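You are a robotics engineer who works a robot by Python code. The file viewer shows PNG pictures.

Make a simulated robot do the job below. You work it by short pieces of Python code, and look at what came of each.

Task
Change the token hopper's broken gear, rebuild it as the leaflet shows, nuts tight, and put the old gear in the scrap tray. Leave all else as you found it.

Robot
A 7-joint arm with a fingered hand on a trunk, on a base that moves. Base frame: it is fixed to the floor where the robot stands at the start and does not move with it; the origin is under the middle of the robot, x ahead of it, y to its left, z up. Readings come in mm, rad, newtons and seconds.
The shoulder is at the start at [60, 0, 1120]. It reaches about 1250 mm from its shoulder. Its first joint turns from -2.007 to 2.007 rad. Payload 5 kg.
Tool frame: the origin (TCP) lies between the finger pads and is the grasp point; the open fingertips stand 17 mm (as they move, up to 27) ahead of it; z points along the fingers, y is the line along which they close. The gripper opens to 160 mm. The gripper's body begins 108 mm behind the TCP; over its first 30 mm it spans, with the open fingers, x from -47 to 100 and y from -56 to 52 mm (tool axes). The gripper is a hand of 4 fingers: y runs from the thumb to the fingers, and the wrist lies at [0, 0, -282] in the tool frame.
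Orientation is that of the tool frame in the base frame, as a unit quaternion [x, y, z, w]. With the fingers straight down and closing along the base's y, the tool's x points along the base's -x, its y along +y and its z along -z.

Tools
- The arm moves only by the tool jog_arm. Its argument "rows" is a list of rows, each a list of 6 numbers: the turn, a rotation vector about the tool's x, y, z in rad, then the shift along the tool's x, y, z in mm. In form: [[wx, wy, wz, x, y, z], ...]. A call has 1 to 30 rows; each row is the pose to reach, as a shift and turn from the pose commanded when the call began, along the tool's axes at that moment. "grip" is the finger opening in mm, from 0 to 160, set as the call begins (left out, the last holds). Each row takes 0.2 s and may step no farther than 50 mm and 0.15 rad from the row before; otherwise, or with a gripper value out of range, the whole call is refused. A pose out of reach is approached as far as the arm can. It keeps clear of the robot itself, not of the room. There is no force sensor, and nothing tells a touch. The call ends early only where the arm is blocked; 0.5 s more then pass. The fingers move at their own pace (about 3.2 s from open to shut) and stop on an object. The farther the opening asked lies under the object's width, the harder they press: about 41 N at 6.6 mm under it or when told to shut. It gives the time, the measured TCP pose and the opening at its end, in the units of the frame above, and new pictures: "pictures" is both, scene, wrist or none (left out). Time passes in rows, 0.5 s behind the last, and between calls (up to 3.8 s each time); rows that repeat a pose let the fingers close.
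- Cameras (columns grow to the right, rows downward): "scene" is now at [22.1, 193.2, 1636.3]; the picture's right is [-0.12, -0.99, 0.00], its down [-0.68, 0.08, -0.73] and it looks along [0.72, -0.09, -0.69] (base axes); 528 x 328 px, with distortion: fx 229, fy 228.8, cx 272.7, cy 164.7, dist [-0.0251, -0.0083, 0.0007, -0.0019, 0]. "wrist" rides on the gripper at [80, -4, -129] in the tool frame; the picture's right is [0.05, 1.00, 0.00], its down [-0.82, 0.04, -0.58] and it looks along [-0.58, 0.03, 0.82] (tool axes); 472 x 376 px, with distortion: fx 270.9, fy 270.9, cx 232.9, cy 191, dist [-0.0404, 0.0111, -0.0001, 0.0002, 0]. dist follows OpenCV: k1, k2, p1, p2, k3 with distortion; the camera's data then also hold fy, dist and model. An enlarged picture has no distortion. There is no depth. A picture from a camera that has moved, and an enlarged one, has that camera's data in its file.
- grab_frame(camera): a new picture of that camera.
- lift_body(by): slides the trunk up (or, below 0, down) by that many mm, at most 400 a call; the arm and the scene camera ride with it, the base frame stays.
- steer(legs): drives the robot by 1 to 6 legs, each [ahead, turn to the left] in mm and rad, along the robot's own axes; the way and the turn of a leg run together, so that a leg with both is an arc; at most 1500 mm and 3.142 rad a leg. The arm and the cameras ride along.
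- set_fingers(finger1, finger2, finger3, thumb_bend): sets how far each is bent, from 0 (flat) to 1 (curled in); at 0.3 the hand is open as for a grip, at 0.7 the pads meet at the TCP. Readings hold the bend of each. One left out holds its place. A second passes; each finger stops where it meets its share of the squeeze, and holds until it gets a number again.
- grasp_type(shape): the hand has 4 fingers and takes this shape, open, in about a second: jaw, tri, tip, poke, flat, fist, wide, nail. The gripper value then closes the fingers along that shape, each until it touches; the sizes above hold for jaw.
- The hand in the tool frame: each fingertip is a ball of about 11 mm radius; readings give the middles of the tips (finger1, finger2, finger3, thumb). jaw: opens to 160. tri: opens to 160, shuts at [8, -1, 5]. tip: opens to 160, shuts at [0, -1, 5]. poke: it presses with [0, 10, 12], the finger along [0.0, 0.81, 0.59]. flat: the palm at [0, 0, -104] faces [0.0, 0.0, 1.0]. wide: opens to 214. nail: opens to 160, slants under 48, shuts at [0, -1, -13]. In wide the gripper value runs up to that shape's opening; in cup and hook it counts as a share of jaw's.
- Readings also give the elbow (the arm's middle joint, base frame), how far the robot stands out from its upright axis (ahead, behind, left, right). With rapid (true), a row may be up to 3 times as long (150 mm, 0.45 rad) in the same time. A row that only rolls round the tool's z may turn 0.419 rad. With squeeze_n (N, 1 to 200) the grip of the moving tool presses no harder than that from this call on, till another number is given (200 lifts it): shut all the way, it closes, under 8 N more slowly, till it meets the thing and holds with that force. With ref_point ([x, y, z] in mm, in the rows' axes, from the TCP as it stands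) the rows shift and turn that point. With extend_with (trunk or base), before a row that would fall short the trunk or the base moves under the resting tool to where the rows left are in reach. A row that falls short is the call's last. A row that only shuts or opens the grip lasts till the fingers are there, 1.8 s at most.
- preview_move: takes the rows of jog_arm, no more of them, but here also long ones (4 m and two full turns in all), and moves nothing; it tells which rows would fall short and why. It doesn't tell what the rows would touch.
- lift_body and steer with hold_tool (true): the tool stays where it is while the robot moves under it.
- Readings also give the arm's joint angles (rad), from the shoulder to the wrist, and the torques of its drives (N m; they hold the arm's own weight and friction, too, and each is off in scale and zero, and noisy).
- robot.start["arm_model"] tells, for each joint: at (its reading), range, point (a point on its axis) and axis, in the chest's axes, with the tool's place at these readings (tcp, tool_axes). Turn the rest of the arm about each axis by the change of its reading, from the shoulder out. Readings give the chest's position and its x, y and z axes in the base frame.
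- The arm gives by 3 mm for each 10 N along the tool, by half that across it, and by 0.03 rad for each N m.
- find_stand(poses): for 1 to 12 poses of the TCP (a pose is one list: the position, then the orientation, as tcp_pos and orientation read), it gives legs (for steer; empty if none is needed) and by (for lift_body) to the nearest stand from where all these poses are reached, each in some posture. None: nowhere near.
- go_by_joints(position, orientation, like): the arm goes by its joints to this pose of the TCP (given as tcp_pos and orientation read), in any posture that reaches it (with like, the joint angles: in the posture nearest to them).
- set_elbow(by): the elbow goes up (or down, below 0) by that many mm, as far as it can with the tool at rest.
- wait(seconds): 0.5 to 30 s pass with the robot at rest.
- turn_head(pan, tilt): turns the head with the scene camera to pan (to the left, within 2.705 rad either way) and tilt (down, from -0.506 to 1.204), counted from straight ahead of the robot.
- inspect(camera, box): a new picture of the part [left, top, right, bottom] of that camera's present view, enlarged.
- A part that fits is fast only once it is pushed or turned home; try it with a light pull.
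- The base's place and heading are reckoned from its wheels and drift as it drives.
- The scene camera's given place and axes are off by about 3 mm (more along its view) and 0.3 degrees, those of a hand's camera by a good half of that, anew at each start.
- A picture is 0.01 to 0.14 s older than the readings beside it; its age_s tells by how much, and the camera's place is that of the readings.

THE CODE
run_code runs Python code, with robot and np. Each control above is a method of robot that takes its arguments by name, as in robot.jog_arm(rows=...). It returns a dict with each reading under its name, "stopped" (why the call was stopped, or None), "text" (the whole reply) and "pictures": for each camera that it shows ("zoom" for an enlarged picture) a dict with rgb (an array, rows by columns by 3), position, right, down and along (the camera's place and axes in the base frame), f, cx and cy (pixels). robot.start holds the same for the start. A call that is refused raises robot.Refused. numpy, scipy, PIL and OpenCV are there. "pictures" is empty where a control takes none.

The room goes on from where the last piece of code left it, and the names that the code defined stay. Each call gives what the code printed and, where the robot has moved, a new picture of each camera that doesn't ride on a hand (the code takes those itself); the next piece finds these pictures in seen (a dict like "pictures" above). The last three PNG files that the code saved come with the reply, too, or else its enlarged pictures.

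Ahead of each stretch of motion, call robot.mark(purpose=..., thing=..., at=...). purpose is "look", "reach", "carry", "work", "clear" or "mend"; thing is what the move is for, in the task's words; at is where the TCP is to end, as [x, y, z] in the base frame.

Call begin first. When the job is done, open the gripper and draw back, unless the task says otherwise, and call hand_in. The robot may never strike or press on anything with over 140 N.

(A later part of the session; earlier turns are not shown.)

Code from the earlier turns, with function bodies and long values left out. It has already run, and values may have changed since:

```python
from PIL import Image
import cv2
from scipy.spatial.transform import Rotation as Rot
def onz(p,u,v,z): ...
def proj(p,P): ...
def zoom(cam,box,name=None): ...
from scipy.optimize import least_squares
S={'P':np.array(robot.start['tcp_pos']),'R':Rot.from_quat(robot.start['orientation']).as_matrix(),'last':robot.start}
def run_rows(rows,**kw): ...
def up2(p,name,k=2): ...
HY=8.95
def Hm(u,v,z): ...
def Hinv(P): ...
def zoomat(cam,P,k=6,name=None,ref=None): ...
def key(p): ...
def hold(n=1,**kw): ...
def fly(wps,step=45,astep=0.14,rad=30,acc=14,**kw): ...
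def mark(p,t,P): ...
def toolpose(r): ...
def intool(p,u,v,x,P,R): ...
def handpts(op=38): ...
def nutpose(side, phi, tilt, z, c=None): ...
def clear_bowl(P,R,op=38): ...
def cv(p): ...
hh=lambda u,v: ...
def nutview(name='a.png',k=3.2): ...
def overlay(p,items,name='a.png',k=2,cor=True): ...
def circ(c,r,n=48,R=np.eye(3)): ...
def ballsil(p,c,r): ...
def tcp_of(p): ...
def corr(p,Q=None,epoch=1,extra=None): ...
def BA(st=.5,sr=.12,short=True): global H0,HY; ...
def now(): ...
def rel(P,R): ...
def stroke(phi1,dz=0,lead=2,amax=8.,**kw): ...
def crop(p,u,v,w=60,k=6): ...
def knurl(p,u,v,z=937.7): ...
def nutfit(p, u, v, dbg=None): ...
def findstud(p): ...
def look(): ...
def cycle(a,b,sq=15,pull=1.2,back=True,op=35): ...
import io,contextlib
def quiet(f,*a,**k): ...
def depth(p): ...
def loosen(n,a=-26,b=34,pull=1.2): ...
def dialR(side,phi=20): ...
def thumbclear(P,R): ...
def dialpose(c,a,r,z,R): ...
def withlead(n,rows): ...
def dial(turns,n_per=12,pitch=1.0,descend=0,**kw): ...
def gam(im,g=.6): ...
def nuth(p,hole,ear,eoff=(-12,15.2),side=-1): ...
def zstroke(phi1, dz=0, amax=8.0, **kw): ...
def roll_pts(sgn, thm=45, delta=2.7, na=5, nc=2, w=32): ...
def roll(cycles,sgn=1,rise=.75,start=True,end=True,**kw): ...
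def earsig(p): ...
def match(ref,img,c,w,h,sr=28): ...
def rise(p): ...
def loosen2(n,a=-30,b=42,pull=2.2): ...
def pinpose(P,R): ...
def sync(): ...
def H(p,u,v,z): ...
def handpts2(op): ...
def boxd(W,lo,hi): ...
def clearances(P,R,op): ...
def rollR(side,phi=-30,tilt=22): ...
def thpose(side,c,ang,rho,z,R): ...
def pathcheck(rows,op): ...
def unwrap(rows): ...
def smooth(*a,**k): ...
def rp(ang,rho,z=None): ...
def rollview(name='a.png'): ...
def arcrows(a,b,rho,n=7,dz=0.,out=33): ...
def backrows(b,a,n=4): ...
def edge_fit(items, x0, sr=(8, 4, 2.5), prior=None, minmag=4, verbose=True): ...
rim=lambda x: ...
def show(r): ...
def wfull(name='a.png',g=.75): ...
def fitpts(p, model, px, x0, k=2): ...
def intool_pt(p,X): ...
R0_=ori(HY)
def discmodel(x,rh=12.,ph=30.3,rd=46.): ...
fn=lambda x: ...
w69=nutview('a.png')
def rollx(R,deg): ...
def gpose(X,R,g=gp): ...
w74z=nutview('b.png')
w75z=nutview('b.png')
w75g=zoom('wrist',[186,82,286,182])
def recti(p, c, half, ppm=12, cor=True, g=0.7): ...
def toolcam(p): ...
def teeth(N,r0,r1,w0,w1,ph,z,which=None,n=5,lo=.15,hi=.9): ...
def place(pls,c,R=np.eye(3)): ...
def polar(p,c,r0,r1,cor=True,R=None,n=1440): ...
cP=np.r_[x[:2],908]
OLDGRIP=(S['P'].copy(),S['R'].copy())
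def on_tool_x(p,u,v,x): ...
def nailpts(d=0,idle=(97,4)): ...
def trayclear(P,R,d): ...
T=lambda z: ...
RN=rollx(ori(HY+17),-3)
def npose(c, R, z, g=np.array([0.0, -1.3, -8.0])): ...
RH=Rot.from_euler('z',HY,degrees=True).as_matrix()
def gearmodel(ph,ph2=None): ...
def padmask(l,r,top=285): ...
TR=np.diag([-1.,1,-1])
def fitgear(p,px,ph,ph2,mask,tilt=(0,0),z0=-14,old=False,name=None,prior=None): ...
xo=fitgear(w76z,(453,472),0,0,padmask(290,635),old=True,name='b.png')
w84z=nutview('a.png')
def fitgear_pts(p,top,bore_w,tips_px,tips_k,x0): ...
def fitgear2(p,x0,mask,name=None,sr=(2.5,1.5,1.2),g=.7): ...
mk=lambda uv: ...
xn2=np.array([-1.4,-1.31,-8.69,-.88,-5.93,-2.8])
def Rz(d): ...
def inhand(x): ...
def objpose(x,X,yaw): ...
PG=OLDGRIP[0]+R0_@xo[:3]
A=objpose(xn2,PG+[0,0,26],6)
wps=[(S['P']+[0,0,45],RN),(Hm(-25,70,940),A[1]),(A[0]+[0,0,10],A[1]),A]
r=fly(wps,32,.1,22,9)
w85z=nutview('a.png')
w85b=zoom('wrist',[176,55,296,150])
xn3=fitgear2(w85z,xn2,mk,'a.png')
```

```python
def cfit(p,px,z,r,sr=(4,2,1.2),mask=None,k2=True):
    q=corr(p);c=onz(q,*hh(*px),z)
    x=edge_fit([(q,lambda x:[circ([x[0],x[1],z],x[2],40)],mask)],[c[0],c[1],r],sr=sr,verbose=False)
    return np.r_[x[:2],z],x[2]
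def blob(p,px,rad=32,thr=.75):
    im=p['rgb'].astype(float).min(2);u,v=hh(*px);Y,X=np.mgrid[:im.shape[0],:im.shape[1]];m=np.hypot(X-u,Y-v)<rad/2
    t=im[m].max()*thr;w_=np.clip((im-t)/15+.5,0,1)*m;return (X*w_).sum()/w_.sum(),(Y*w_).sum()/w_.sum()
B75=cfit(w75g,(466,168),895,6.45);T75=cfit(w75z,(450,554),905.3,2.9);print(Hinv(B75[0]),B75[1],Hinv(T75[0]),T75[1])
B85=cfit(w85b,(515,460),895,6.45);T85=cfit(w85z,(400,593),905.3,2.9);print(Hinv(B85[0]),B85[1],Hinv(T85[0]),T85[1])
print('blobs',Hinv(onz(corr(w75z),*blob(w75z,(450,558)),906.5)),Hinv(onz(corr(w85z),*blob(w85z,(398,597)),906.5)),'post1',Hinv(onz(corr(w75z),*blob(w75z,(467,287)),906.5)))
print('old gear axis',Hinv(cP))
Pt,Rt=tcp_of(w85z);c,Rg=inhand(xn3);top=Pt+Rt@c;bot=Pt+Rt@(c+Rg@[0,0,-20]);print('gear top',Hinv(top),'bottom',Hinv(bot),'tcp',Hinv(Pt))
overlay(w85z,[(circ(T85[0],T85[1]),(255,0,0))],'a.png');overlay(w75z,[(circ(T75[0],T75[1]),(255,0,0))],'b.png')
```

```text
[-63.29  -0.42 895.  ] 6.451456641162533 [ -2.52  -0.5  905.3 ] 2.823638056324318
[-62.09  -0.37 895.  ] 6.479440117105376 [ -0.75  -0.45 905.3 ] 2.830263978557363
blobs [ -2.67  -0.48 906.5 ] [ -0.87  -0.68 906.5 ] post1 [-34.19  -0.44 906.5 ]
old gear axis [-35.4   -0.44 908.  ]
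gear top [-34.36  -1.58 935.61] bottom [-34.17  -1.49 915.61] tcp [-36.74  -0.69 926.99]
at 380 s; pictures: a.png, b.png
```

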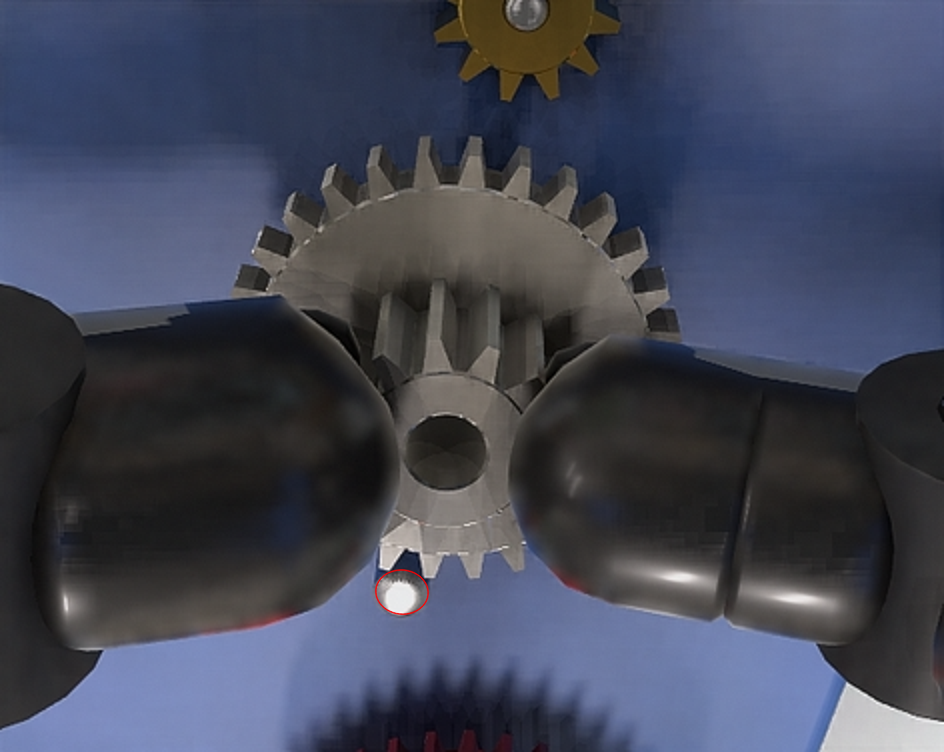

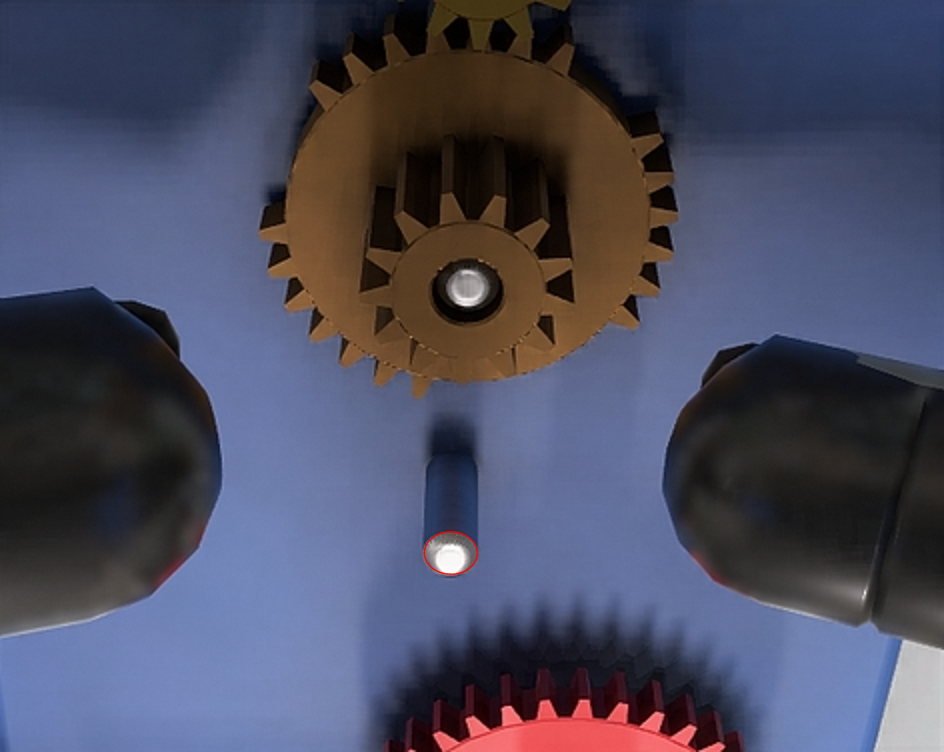

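```python
def postin(wz,wb,pxB,pxT):
    B=Hinv(cfit(wb,pxB,895,6.45)[0]);T_=Hinv(cfit(wz,pxT,905.3,2.83)[0])
    cam=Hinv(corr(wz)['position']);tb=(B[:2]-cam[:2])/(cam[2]-895);tt=(T_[:2]-cam[:2])/(cam[2]-905.3)
    dB=B[:2]-Hinv(B75[0])[:2];dT=T_[:2]-Hinv(T75[0])[:2]-[2.2*(0.76-tt[0]),0]
    dz=(dT[0]-dB[0])/(tt[0]-tb[0]);du=dB[0]-tb[0]*dz;dv=((dB[1]-tb[1]*dz)*.54+(dT[1]-tt[1]*dz)*.46)
    return np.array([Hinv(cP)[0]+du,Hinv(cP)[1]+dv,908.6+dz])
print(postin(w85z,w85b,(515,460),(400,593)))
c,Rg=inhand(xn3);gb=c+Rg@[0,0,-20]
botc=S['P']+S['R']@gb;RG_=objpose(xn3,PG,6)[1]
def bpose(X): return np.array(X)-RG_@gb,RG_
dH=lambda u,v,z=0:Hm(u,v,z)-Hm(0,0,0)
botc=botc+dH(-.2,1.0)
r=run_rows([rel(*bpose(botc-[0,0,2.5])),rel(*bpose(botc-[0,0,4.5]))])
w86z=nutview('a.png');w86b=zoom('wrist',[176,55,296,150]);up2(w86b,'c.png')
def px2(p,X): return (proj(corr(p),X)[0]+.5)*2-.5
pp=postin(w86z,w86b,px2(w86b,B85[0]),px2(w86z,T85[0]))
Pt,Rt=tcp_of(w86z);print('post',pp,'bottom',Hinv(Pt+Rt@gb),'top',Hinv(Pt+Rt@c))
```

```text
[-34.37  -0.43 909.33]
t 380.4 stop None H [-36.96   2.97 921.7 ] err [ 0.1  -0.29  0.86] rerr mrad [-4. -6. -1.] w 9.0 q [0.438, 0.405, 0.658, 1.911, -0.33, 1.031, -1.511] tq [-1.43, -39.73, 5.01, -17.03, -0.35, 0.14, 0.27]
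post [-34.78  -0.34 908.34] bottom [-35.79   0.53 910.4 ] top [-35.91   0.59 930.4 ]
at 380 s; pictures: scene, a.png, c.png
```

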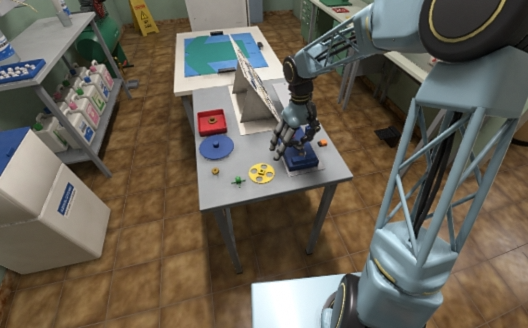

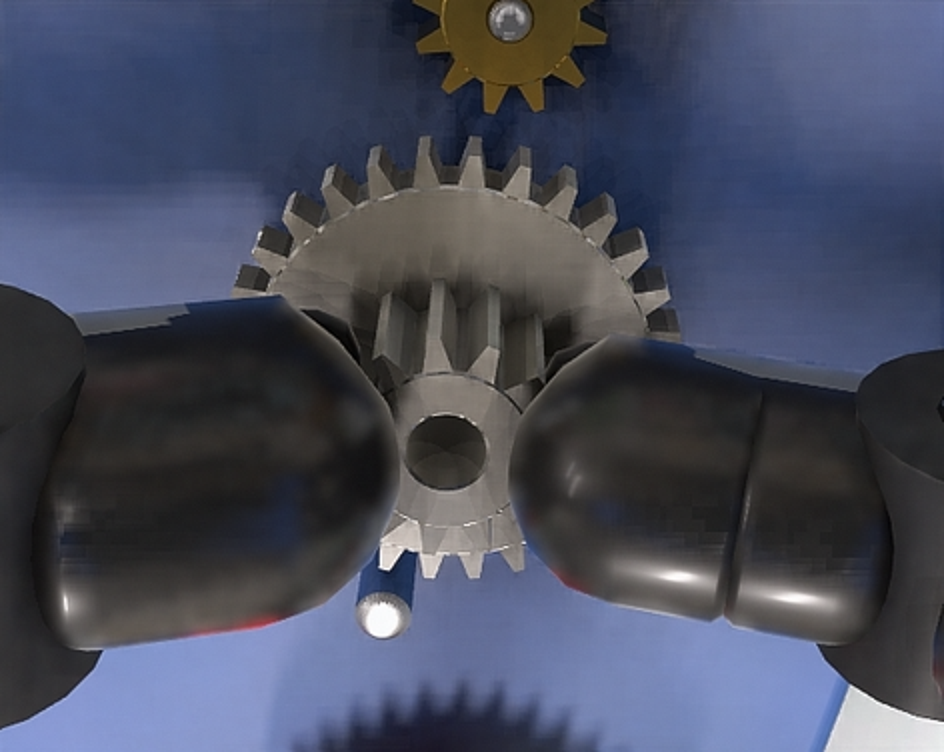

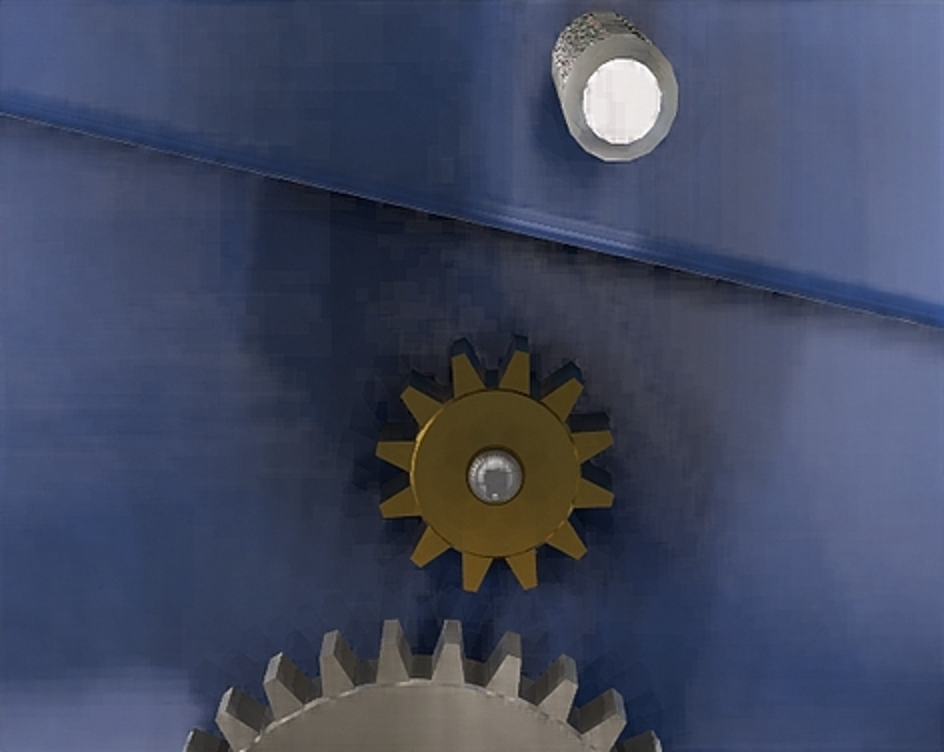

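```python
botc=S['P']+S['R']@gb+dH(.8,-.65,-1.2)
r=run_rows([rel(*bpose(botc))])
def gcheck(name='a.png'):
    global wz_,wb_
    wz_=nutview(name);wb_=zoom('wrist',[176,55,296,150])
    pp=postin(wz_,wb_,px2(wb_,B85[0]+dH(-.4,0)),px2(wz_,T85[0]+dH(-.8,0)))
    x=fitgear2(wz_,xn3,mk);c,Rg=inhand(x);Pt,Rt=tcp_of(wz_)
    print('post',pp,'bottom-post',Hinv(Pt+Rt@(c+Rg@[0,0,-20]))-pp,'top-post',Hinv(Pt+Rt@c)-pp)
gcheck()
```

```text
t 380.9 stop None H [-35.38   0.88 920.  ] err [ 1.11 -1.58  0.36] rerr mrad [-4. -6. -1.] w 8.6 q [0.438, 0.408, 0.656, 1.909, -0.332, 1.03, -1.513] tq [-1.26, -40.53, 4.23, -18.5, -0.26, 0.19, 0.33]
fit [-1.47 -1.39 -8.55 -1.28 -6.28 -2.85] n [248] med 0.2
post [-34.48  -0.6  908.13] bottom-post [ 0.55 -0.31 -0.22] top-post [ 0.4  -0.25 19.78]
at 381 s; pictures: scene, a.png
```

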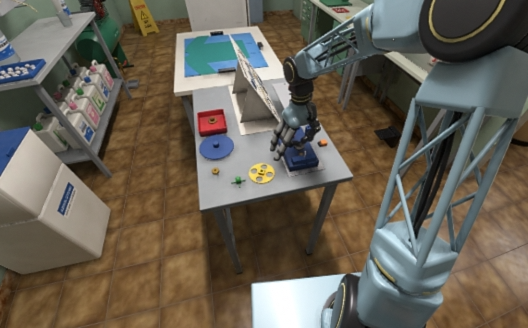

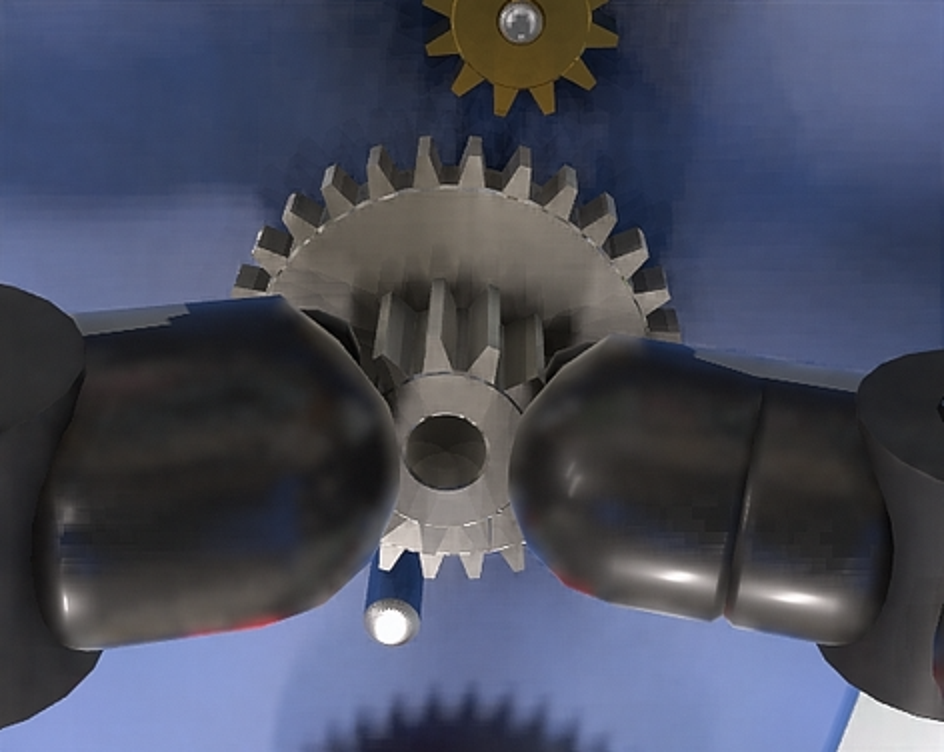

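```python
botc=S['P']+S['R']@gb+dH(-.25,.1,0)
r=run_rows([rel(*bpose(botc-[0,0,z])) for z in (1.5,3.5,6)])
gcheck()
```

```text
t 381.9 stop None H [-35.56   1.62 914.8 ] err [ 1.07 -0.94  1.16] rerr mrad [-4. -4. -1.] w 8.5 q [0.435, 0.414, 0.653, 1.916, -0.339, 1.019, -1.508] tq [-1.11, -40.27, 5.68, -17.53, -0.24, -0.07, 0.3]
fit [-1.26 -2.08 -8.67 -3.89 -6.26 -3.08] n [247] med 0.19
post [-35.48  -0.45 909.75] bottom-post [-0.08  0.01 -6.8 ] top-post [-0.08 -0.82 13.18]
at 382 s; pictures: scene, a.png
```

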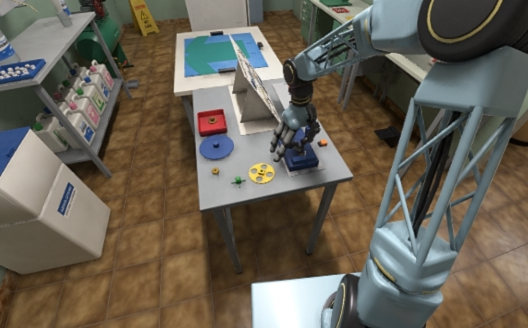

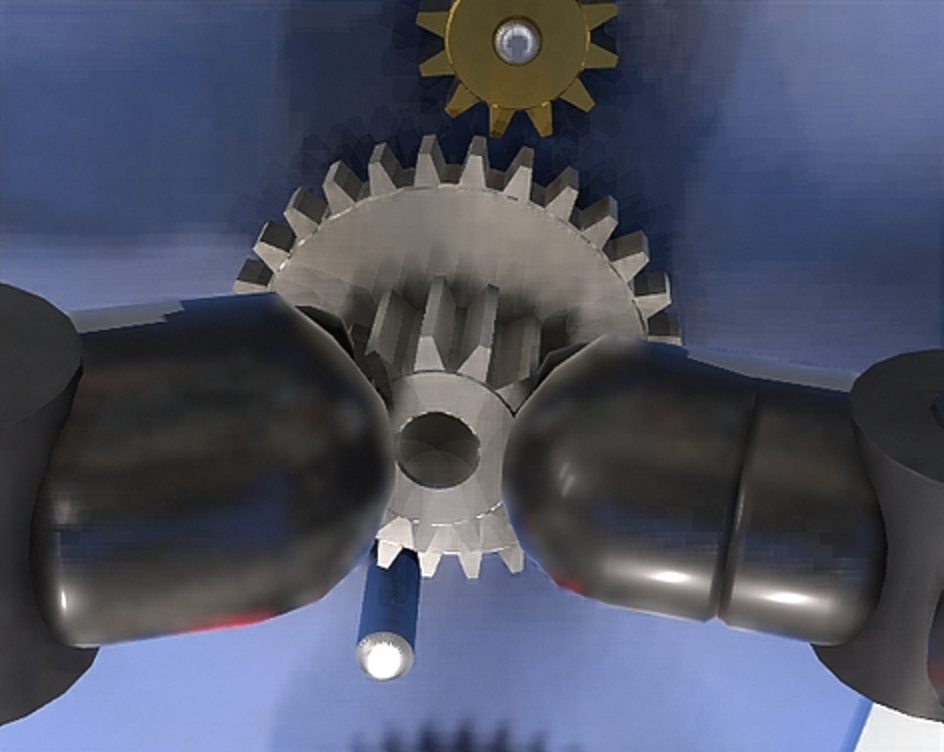

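```python
botc=S['P']+S['R']@gb+dH(0,.6,0)
r=run_rows([rel(*bpose(botc-[0,0,z])) for z in (1.5,4.5,8,11,13.5)])
print(np.array(r['fingertips']))
wz_=nutview('a.png');x=fitgear2(wz_,[-1.26,-2.08,-8.67,-2.5,-6.26,-3.08],mk)
s87=zoomat('scene',Hm(-30,0,905),6,'b.png')
```

```text
t 383.2 stop None H [-37.19   0.98 900.7 ] err [-0.33 -2.43  0.56] rerr mrad [-4. -6. -1.] w 8.6 q [0.426, 0.429, 0.644, 1.927, -0.351, 0.995, -1.494] tq [-2.94, -40.9, 6.36, -17.29, -0.2, -0.18, 0.38]
[[ 30.4 105.5  -0.4]
 [  0.1  12.7 -12.7]
 [-29.9  94.9   5.3]
 [  0.1 -17.8 -13.9]]
fit [-1.38 -2.01 -8.41 -3.05 -5.59 -3.1 ] n [238] med 0.2
at 383 s; pictures: scene, a.png, b.png
```

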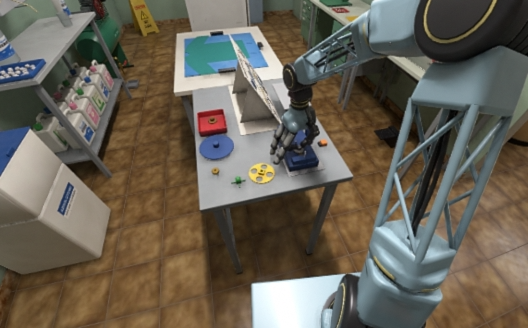

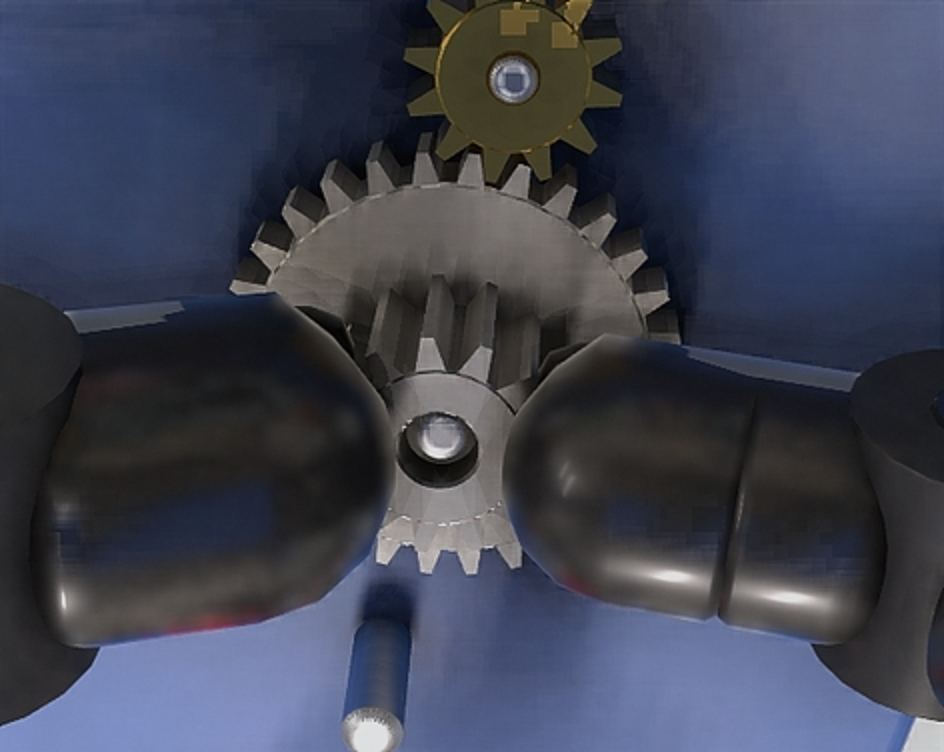

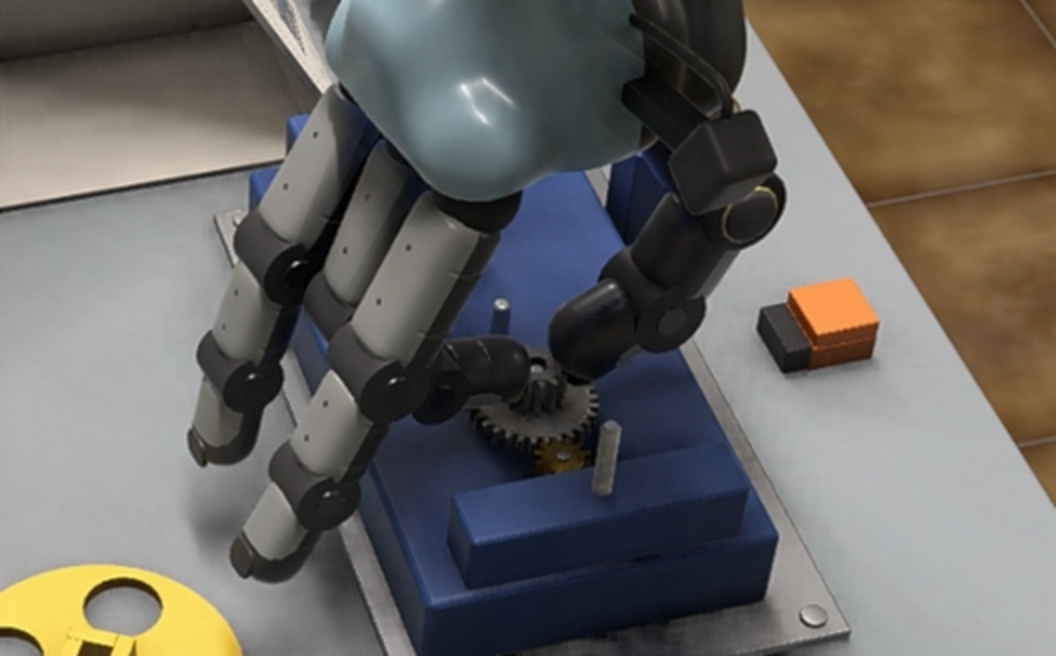

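```python
r=run_rows([rel(S['P']-[0,0,1.4],S['R'])])
mark('clear','new gear',S['P']+[0,0,20])
P=S['P'].copy()
r=run_rows([rel(P+[0,0,z],S['R']) for z in (0,.5,1,4,12,20)],grip=28)
print(np.array(r['fingertips']))
w88z=nutview('a.png');w88b=zoom('wrist',[186,82,286,182]);up2(w88b,'b.png');w88=wfull('c.png')
```

```text
t 383.5 stop None H [-37.27   1.09 900.3 ] err [-0.43 -2.33  1.56] rerr mrad [-2. -6. -2.] w 8.8 q [0.426, 0.431, 0.644, 1.929, -0.353, 0.993, -1.494] tq [-2.48, -37.97, 3.85, -15.6, -0.21, -0.35, 0.3]
t 386.1 stop None H [-36.13   2.42 919.1 ] err [ 0.47 -0.83  0.36] rerr mrad [-4. -4.  1.] w 28.1 q [0.435, 0.408, 0.653, 1.913, -0.332, 1.026, -1.511] tq [-1.61, -39.03, 4.58, -17.83, -0.32, -0.01, 0.45]
[[ 29.7 124.2 -16.1]
 [ -0.1  24.2 -12.4]
 [-30.5 124.6 -15.6]
 [  0.  -27.4 -13.5]]
at 386 s; pictures: scene, a.png, b.png, c.png
```

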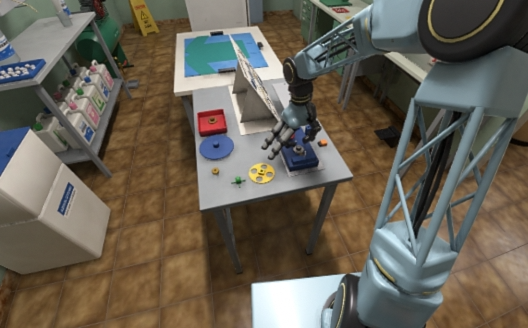

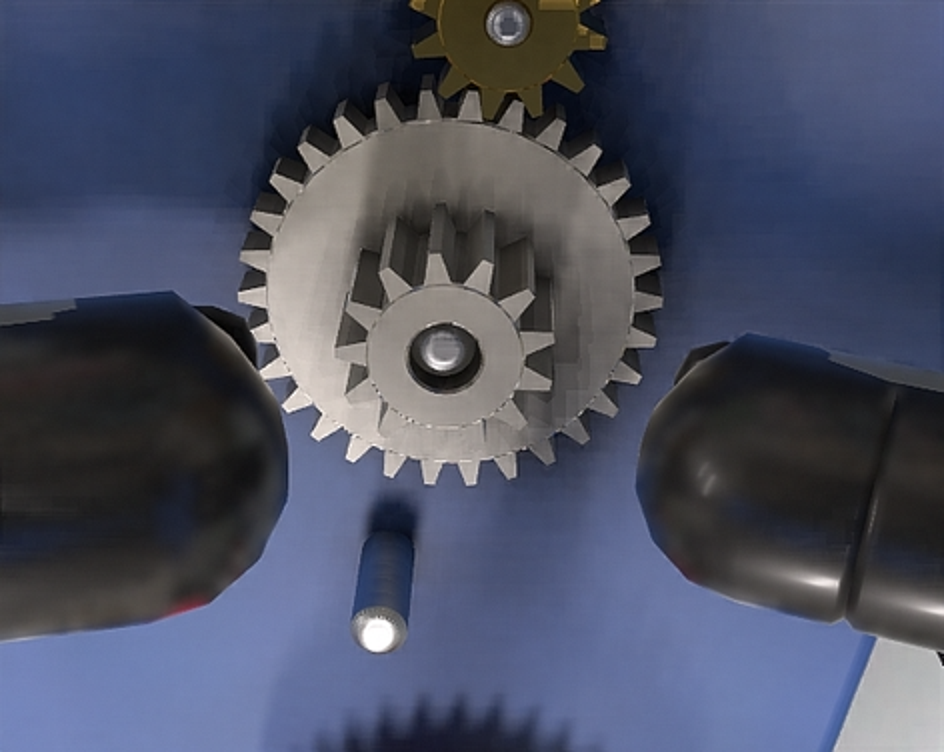

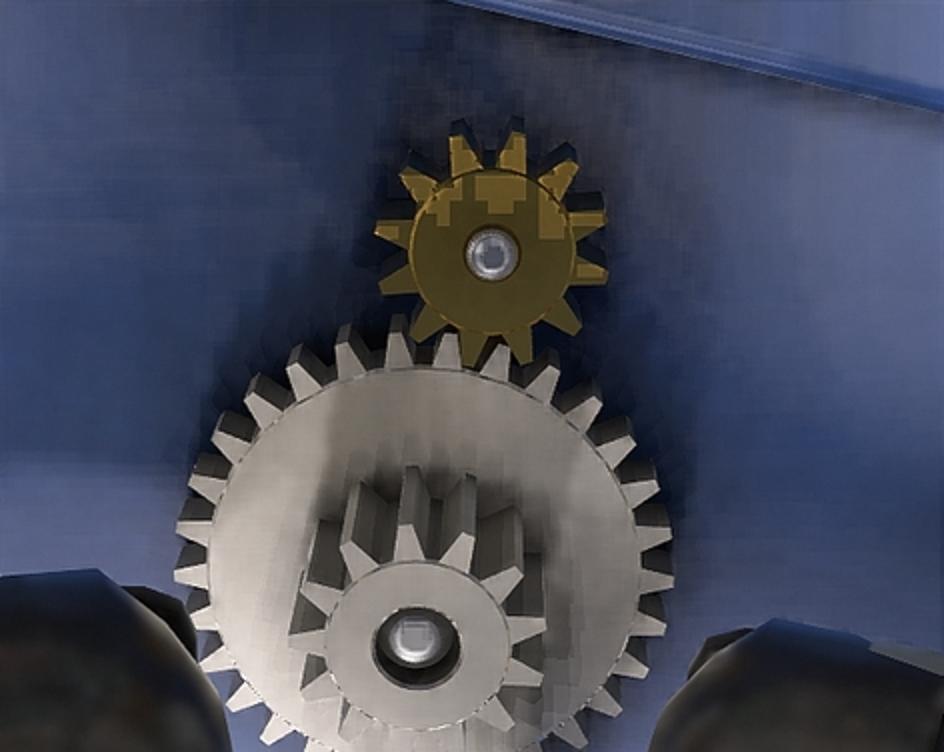

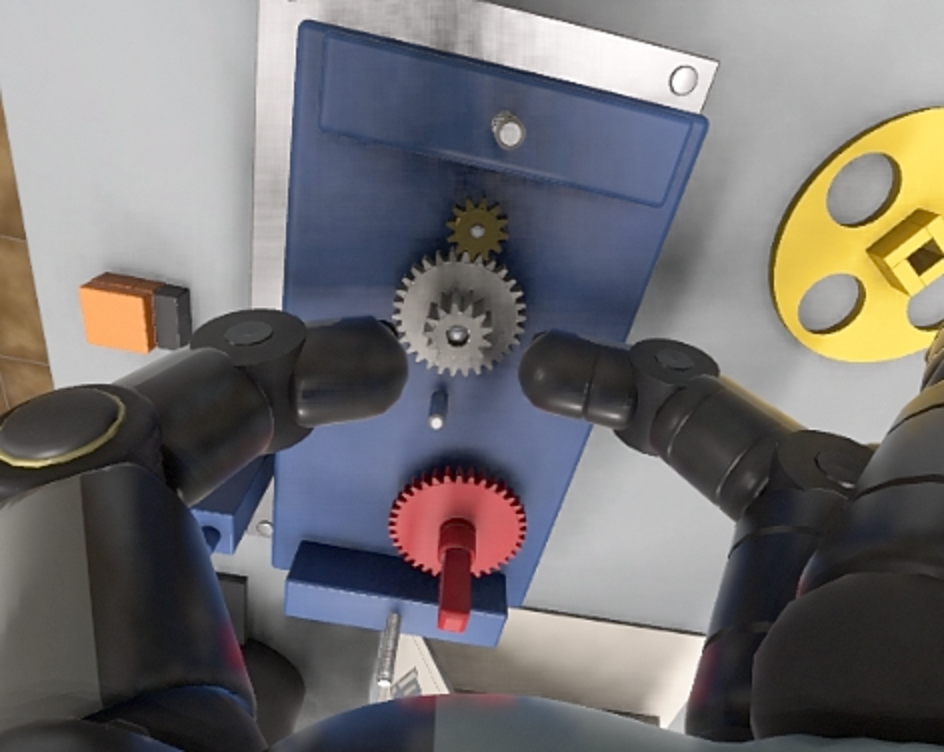

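```python
q=corr(w88z);c0=onz(q,*hh(445,358),908)
x=edge_fit([(q,lambda x:place(gearmodel(x[3],x[3]-2.77),x[:3],RH@Rot.from_rotvec(np.radians([x[4],x[5],0])).as_matrix()),padmask(295,630))],list(c0)+[6,0,0],sr=(3,2,1.5))
print('gear',Hinv(x[:3]),'post',postin(w88z,w88b,(493,252),(380,630)));GPH=x[3]
q=corr(w75z);x2=edge_fit([(q,lambda x:place([circ([0,0,0],7.38),circ([0,0,0],3.45,24),circ([0,0,-14.08],18.41,72)],x[:3],RH),None)],list(cP),sr=(3,2,1.5));print('old',Hinv(x2))
w88r=zoom('wrist',[179,225,279,325]);up2(w88r,'a.png')
up2(w69,'b.png') if w69['rgb'].shape[0]==376 else None
```

```text
fit [485.93  34.55 909.56   5.51  -0.    -0.37] n [483] med 0.24
gear [-35.19  -1.23 909.56] post [-35.    -1.38 909.03]
fit [485.49  35.21 908.24] n [132] med 0.25
old [-35.52  -0.5  908.24]
at 386 s; pictures: a.png, b.png
```

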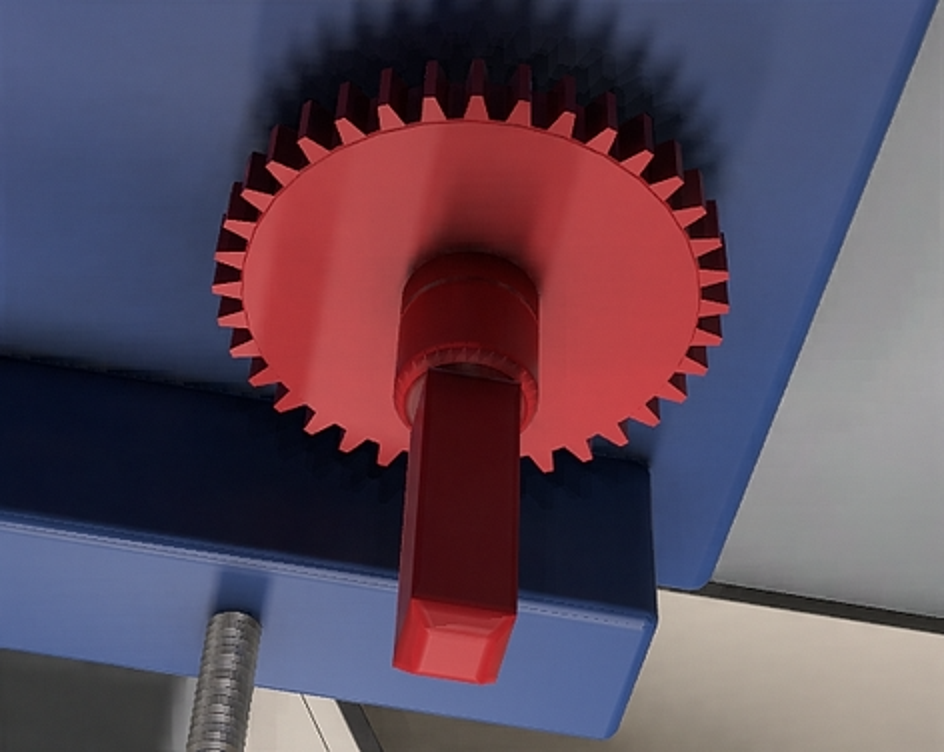

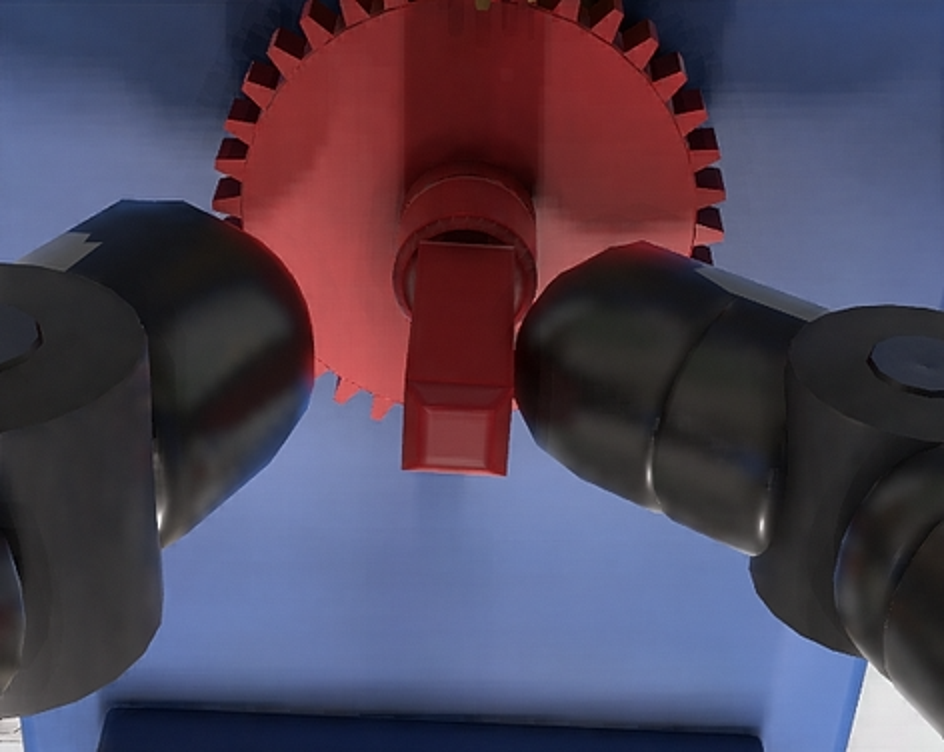

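```python
def sq(a,z,sides=(0,1,2,3),n=9):
    c=np.array([(-a,-a,z),(-a,a,z),(a,a,z),(a,-a,z),(-a,-a,z)]);s_=np.linspace(.12,.88,n)[:,None]
    return [c[i]+(c[i+1]-c[i])*s_ for i in sides]
def arc(r,z,a0,a1,n=40):
    a=np.radians(np.linspace(a0,a1,n));return np.c_[r*np.cos(a),r*np.sin(a),np.full(n,z)]
def vline(x,y,z0,z1,n=12): return np.c_[np.full(n,x),np.full(n,y),np.linspace(z0,z1,n)]
def redmodel(m,far=True):
    r0,r1,a,z1,b,z2,z0=m   # z from the wheel's top
    ks=[k for k in range(37) if far and 4<=k<=33 or (not far and 9<=k<=28)]
    pl=[arc(r0,0,*((35,325) if far else (85,275)))]+teeth(37,r0,r1,1.15,.45,0,0,ks)
    pl+=sq(b,z2)+sq(a,z1,(0,))+sq(a,z0,(0,))+[vline(-a,-a,z0+2,z1-1),vline(-a,a,z0+2,z1-1)]
    return pl
m0=[24.0,26.7,4.6,38.5,3.2,40.5,15.5]
q1=corr(w88r);q2=corr(w74z)
c1=onz(q1,*hh(470,285),902);c2=onz(q2,*hh(452,205),902);print(Hinv(c1),Hinv(c2))
mod=np.array([(-4.6,-4.6,38.5),(-4.6,4.6,38.5),(-4.6,-4.6,15.5),(-4.6,4.6,15.5),(0,0,40.5)])
def pf(x):
    a,z1,z2,z0=x[7:11];M=np.array([(-a,-a,z1),(-a,a,z1),(-a,-a,z0),(-a,a,z0),(0,0,z2),(0,0,0)])@Rz(HY+x[6]).T
    e1=proj(q1,M+x[:3])-[hh(*p) for p in [(413,601),(515,613),(427,368),(520,379),(450,657),(470,283)]]
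    e2=proj(q2,M+x[3:6])-[hh(*p) for p in [(423,392),(532,392),(413,250),(510,250),(476,445),(452,208)]]
    return np.r_[e1[:5].ravel(),e2[:5].ravel(),e1[5]*.3,e2[5]*.3,(x[2]-902)*.5,(x[5]-902)*.5]
s_=least_squares(pf,list(c1)+list(c2)+[0,4.6,38.5,40.5,15.5]);print(s_.x,np.abs(s_.fun).max());xx=s_.x
x0=np.r_[xx[:7],24,26.7,xx[7],xx[8],3.2,xx[9],xx[10]]
x=edge_fit([(q1,lambda x:place(redmodel(x[7:]),x[:3],Rz(HY+x[6])),None),(q2,lambda x:place(redmodel(x[7:],False),x[3:6],Rz(HY+x[6])),None)],x0,sr=(5,3,2,1.2),prior=[9,9,.5,9,9,.5,5]+[5]*7)
RM=x[7:];cR=x[:3];yR=x[6];print(Hinv(cR),Hinv(x[3:6]),yR,RM)
overlay(w88r,[(p_,(0,255,0)) for p_ in place(redmodel(RM),cR,Rz(HY+yR))],'a.png');overlay(w74z,[(p_,(0,255,0)) for p_ in place(redmodel(RM,False),x[3:6],Rz(HY+yR))],'b.png')
```

```text
[ 46.06  14.82 902.  ] [ 44.51  15.83 902.  ]
[562.04  63.35 902.74 563.    64.61 901.3    1.05   4.39  41.81  43.23  16.61] 1.4373762598457347
fit [563.94  64.01 900.65 562.71  64.44 901.33   0.41  23.25  24.55   4.51  42.38   2.95  43.94  17.15] n [176, 153] med 0.28
[ 46.61  15.   900.65] [ 45.46  15.62 901.33] 0.4063283198302492 [23.25 24.55  4.51 42.38  2.95 43.94 17.15]
at 386 s; pictures: a.png, b.png
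```

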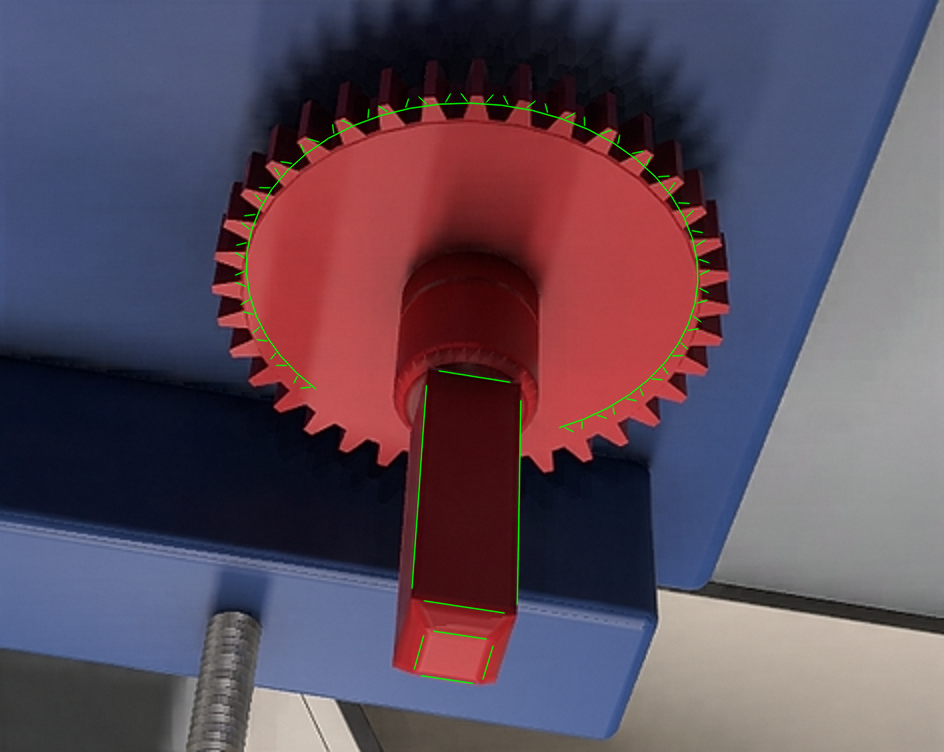

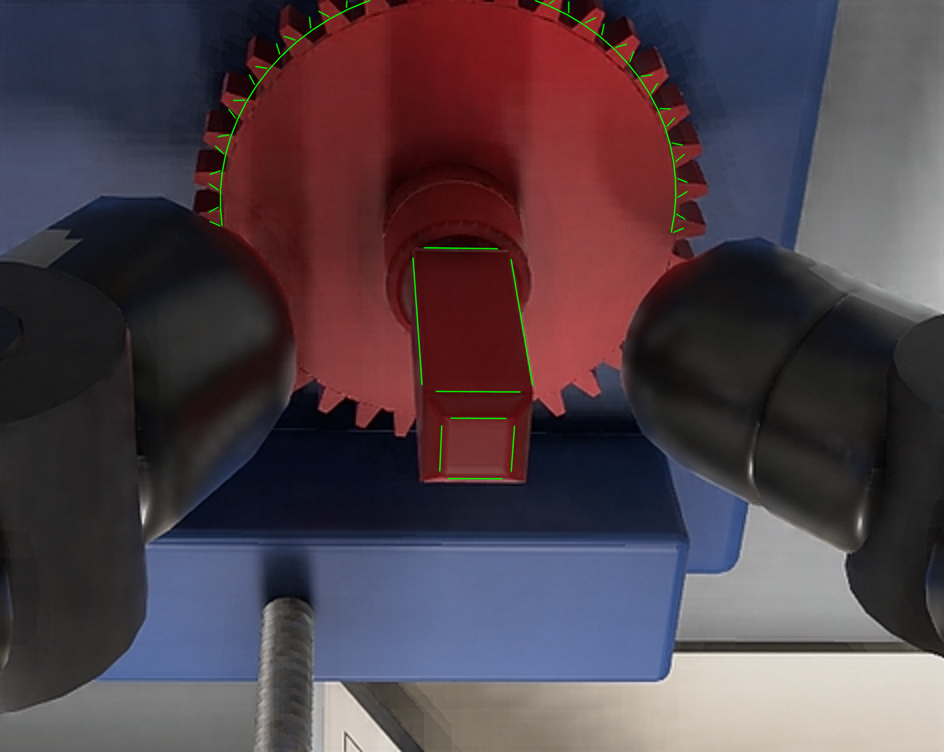

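```python
cxy1=x[:2].copy();cxy2=x[3:5].copy();zs1=x[2];zs2=x[5]
f=lambda y:np.array([np.linalg.norm(onz(q1,*hh(*p),y[0])[:2]-cxy1)-y[1] for p in [(470,121),(243,290),(700,295),(545,450),(380,133),(600,152),(385,446)]])
y=least_squares(f,[903,23.5]);print(y.x,y.fun)
y=edge_fit([(q1,lambda y:[c_+np.r_[y[:2],0] for c_ in place([arc(y[3],y[2],35,325,60)],np.zeros(3),RH)],None)],np.r_[cxy1,y.x],sr=(2,1.2),prior=[.2,.2,3,3]);print(y[:2]-cxy1)
pol=polar(w88r,y[:3],y[3]+1,y[3]+1.8)[...,0].astype(float).mean(0);F=np.fft.rfft(pol-pol.mean());N=np.abs(F[25:60]).argmax()+25;print('teeth',N,'phase',np.degrees(-np.angle(F[N]))/N)
dz=y[2]-zs1;RM=np.array([y[3],y[3]+2.7,RM[2],RM[3]-dz,RM[4],RM[5]-dz,RM[6]-dz]);NR=int(N);print(RM)
def redmodel(m,far=True,ph=0):
    r0,r1,a,z1,b,z2,z0=m
    lo,hi=(35,325) if far else (95,265)
    ks=[k for k in range(NR) if lo<=k*360/NR<=hi]
    pl=[arc(r0,0,lo,hi)]+teeth(NR,r0,r1,1.15,.45,ph,0,ks)
    pl+=sq(b,z2)+sq(a,z1,(0,))+sq(a,z0,(0,))+[vline(-a,-a,z0+2,z1-1),vline(-a,a,z0+2,z1-1)]
    return pl
x0=np.r_[cxy1,y[2],cxy2,zs2+dz,.4,RM]
x=edge_fit([(q1,lambda x:place(redmodel(x[7:]),x[:3],Rz(HY+x[6])),None),(q2,lambda x:place(redmodel(x[7:],False),x[3:6],Rz(HY+x[6])),None)],x0,sr=(2.5,2,1.2),prior=[9,9,.5,9,9,.5,5]+[5]*7)
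RM=x[7:];cR=x[:3];yR=x[6];print(Hinv(cR),Hinv(x[3:6]),yR,RM)
overlay(w88r,[(p_,(0,255,0)) for p_ in place(redmodel(RM),cR,Rz(HY+yR))],'a.png');overlay(w74z,[(p_,(0,255,0)) for p_ in place(redmodel(RM,False),x[3:6],Rz(HY+yR))],'b.png')
```

```text
[903.41  23.29] [-0.03 -0.12  0.04 -0.16 -0.04  0.11  0.2 ]
fit [563.95  64.   903.31  23.42] n [48] med 0.27
[ 0.01 -0.02]
teeth 36 phase -0.009481374291149067
[23.42 26.12  4.51 39.72  2.95 41.27 14.49]
fit [562.28  63.42 905.12 562.89  64.51 904.1   -0.02  23.24  26.5    4.49  39.26   2.93  40.78  14.12] n [388, 219] med 0.21
[ 44.87  14.68 905.12] [ 45.65  15.66 904.1 ] -0.019007860874716887 [23.24 26.5   4.49 39.26  2.93 40.78 14.12]
at 386 s; pictures: a.png, b.png
```

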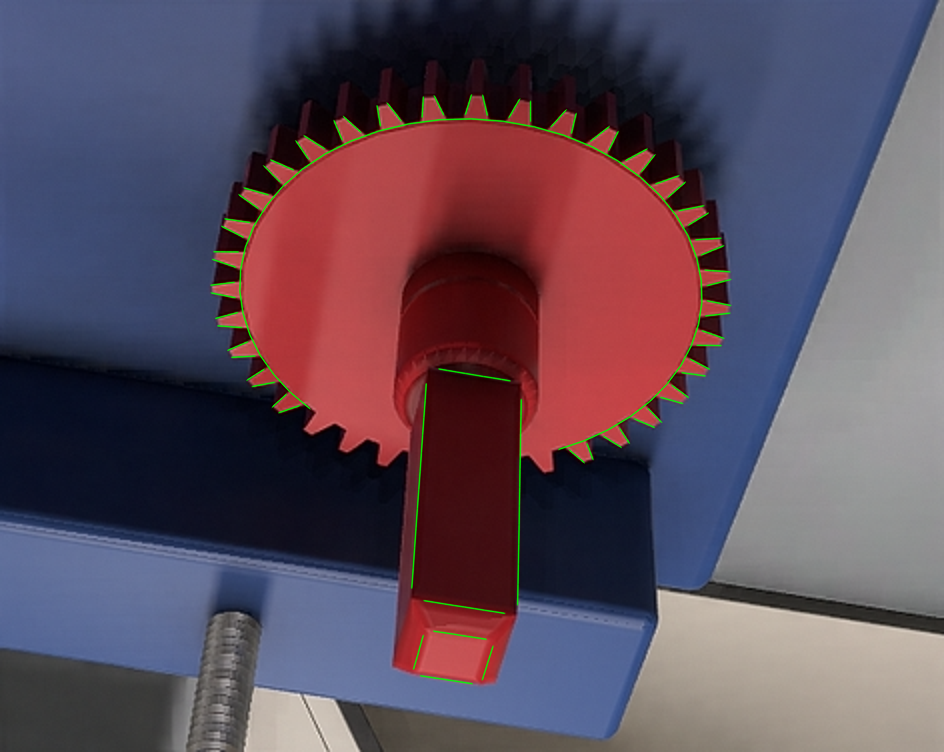

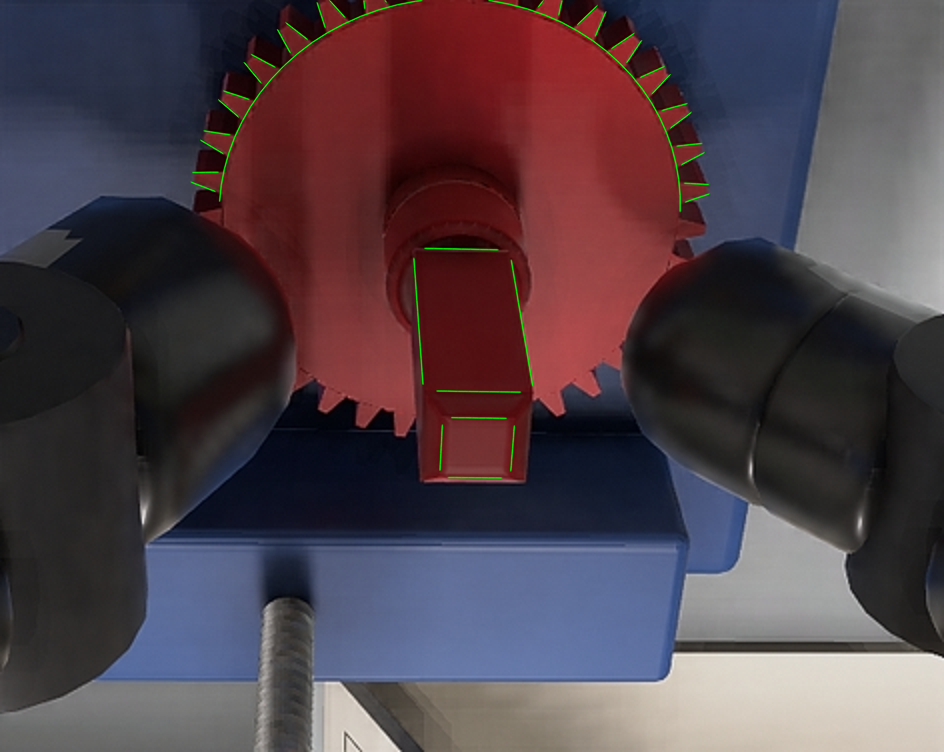

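```python
G=Hm(46.7,17.9,922);mark('reach','red gear',G)
r=fly([(Hm(-15,12,924),R0_),(Hm(15,17.9,923),R0_),(G,R0_)],28,.08,12,8,grip=24)
print(np.array(r['fingertips']))
w89z=nutview('a.png')
def fitred(p,x0,mask,name=None,sr=(5,3,1.8,1.2),g=.7):
    q=toolcam(p)
    def mod(x):
        c,Rg=inhand(x);return place(redmodel(RM,False),c,Rg)
    x=edge_fit([(q,mod,mask)],x0,sr=sr,prior=[9]*6,minmag=3)
    if name:
        im=np.array(Image.fromarray(gam(p['rgb'],g)).resize((944,752),Image.BICUBIC))
        for pl in mod(x): cv2.polylines(im,[np.round(((proj(q,pl)+.5)*2-.5)*8).astype(np.int32)],False,(0,255,0),1,cv2.LINE_AA,3)
        Image.fromarray(im).save(name)
    return x
xr=fitred(w89z,[0,-1.2,18,0,0,0],padmask(330,590),'b.png')
```

```text
t 388.1 stop None H [ 46.94  16.05 921.8 ] err [ 0.54 -1.79 -0.2 ] rerr mrad [ 0. -2. -1.] w 23.8 q [0.358, 0.496, 0.611, 1.759, -0.332, 0.99, -1.358] tq [-0.13, -47.57, 5.7, -18.54, -0.18, -0.16, 0.19]
[[ 29.7 124.2 -16.1]
 [ -0.2  22.1 -11.7]
 [-30.5 124.6 -15.6]
 [  0.  -24.4 -13.6]]
fit [ 2.49 -1.43 13.46  0.85 -1.44  0.52] n [131] med 0.28
at 388 s; pictures: scene, a.png, b.png
```

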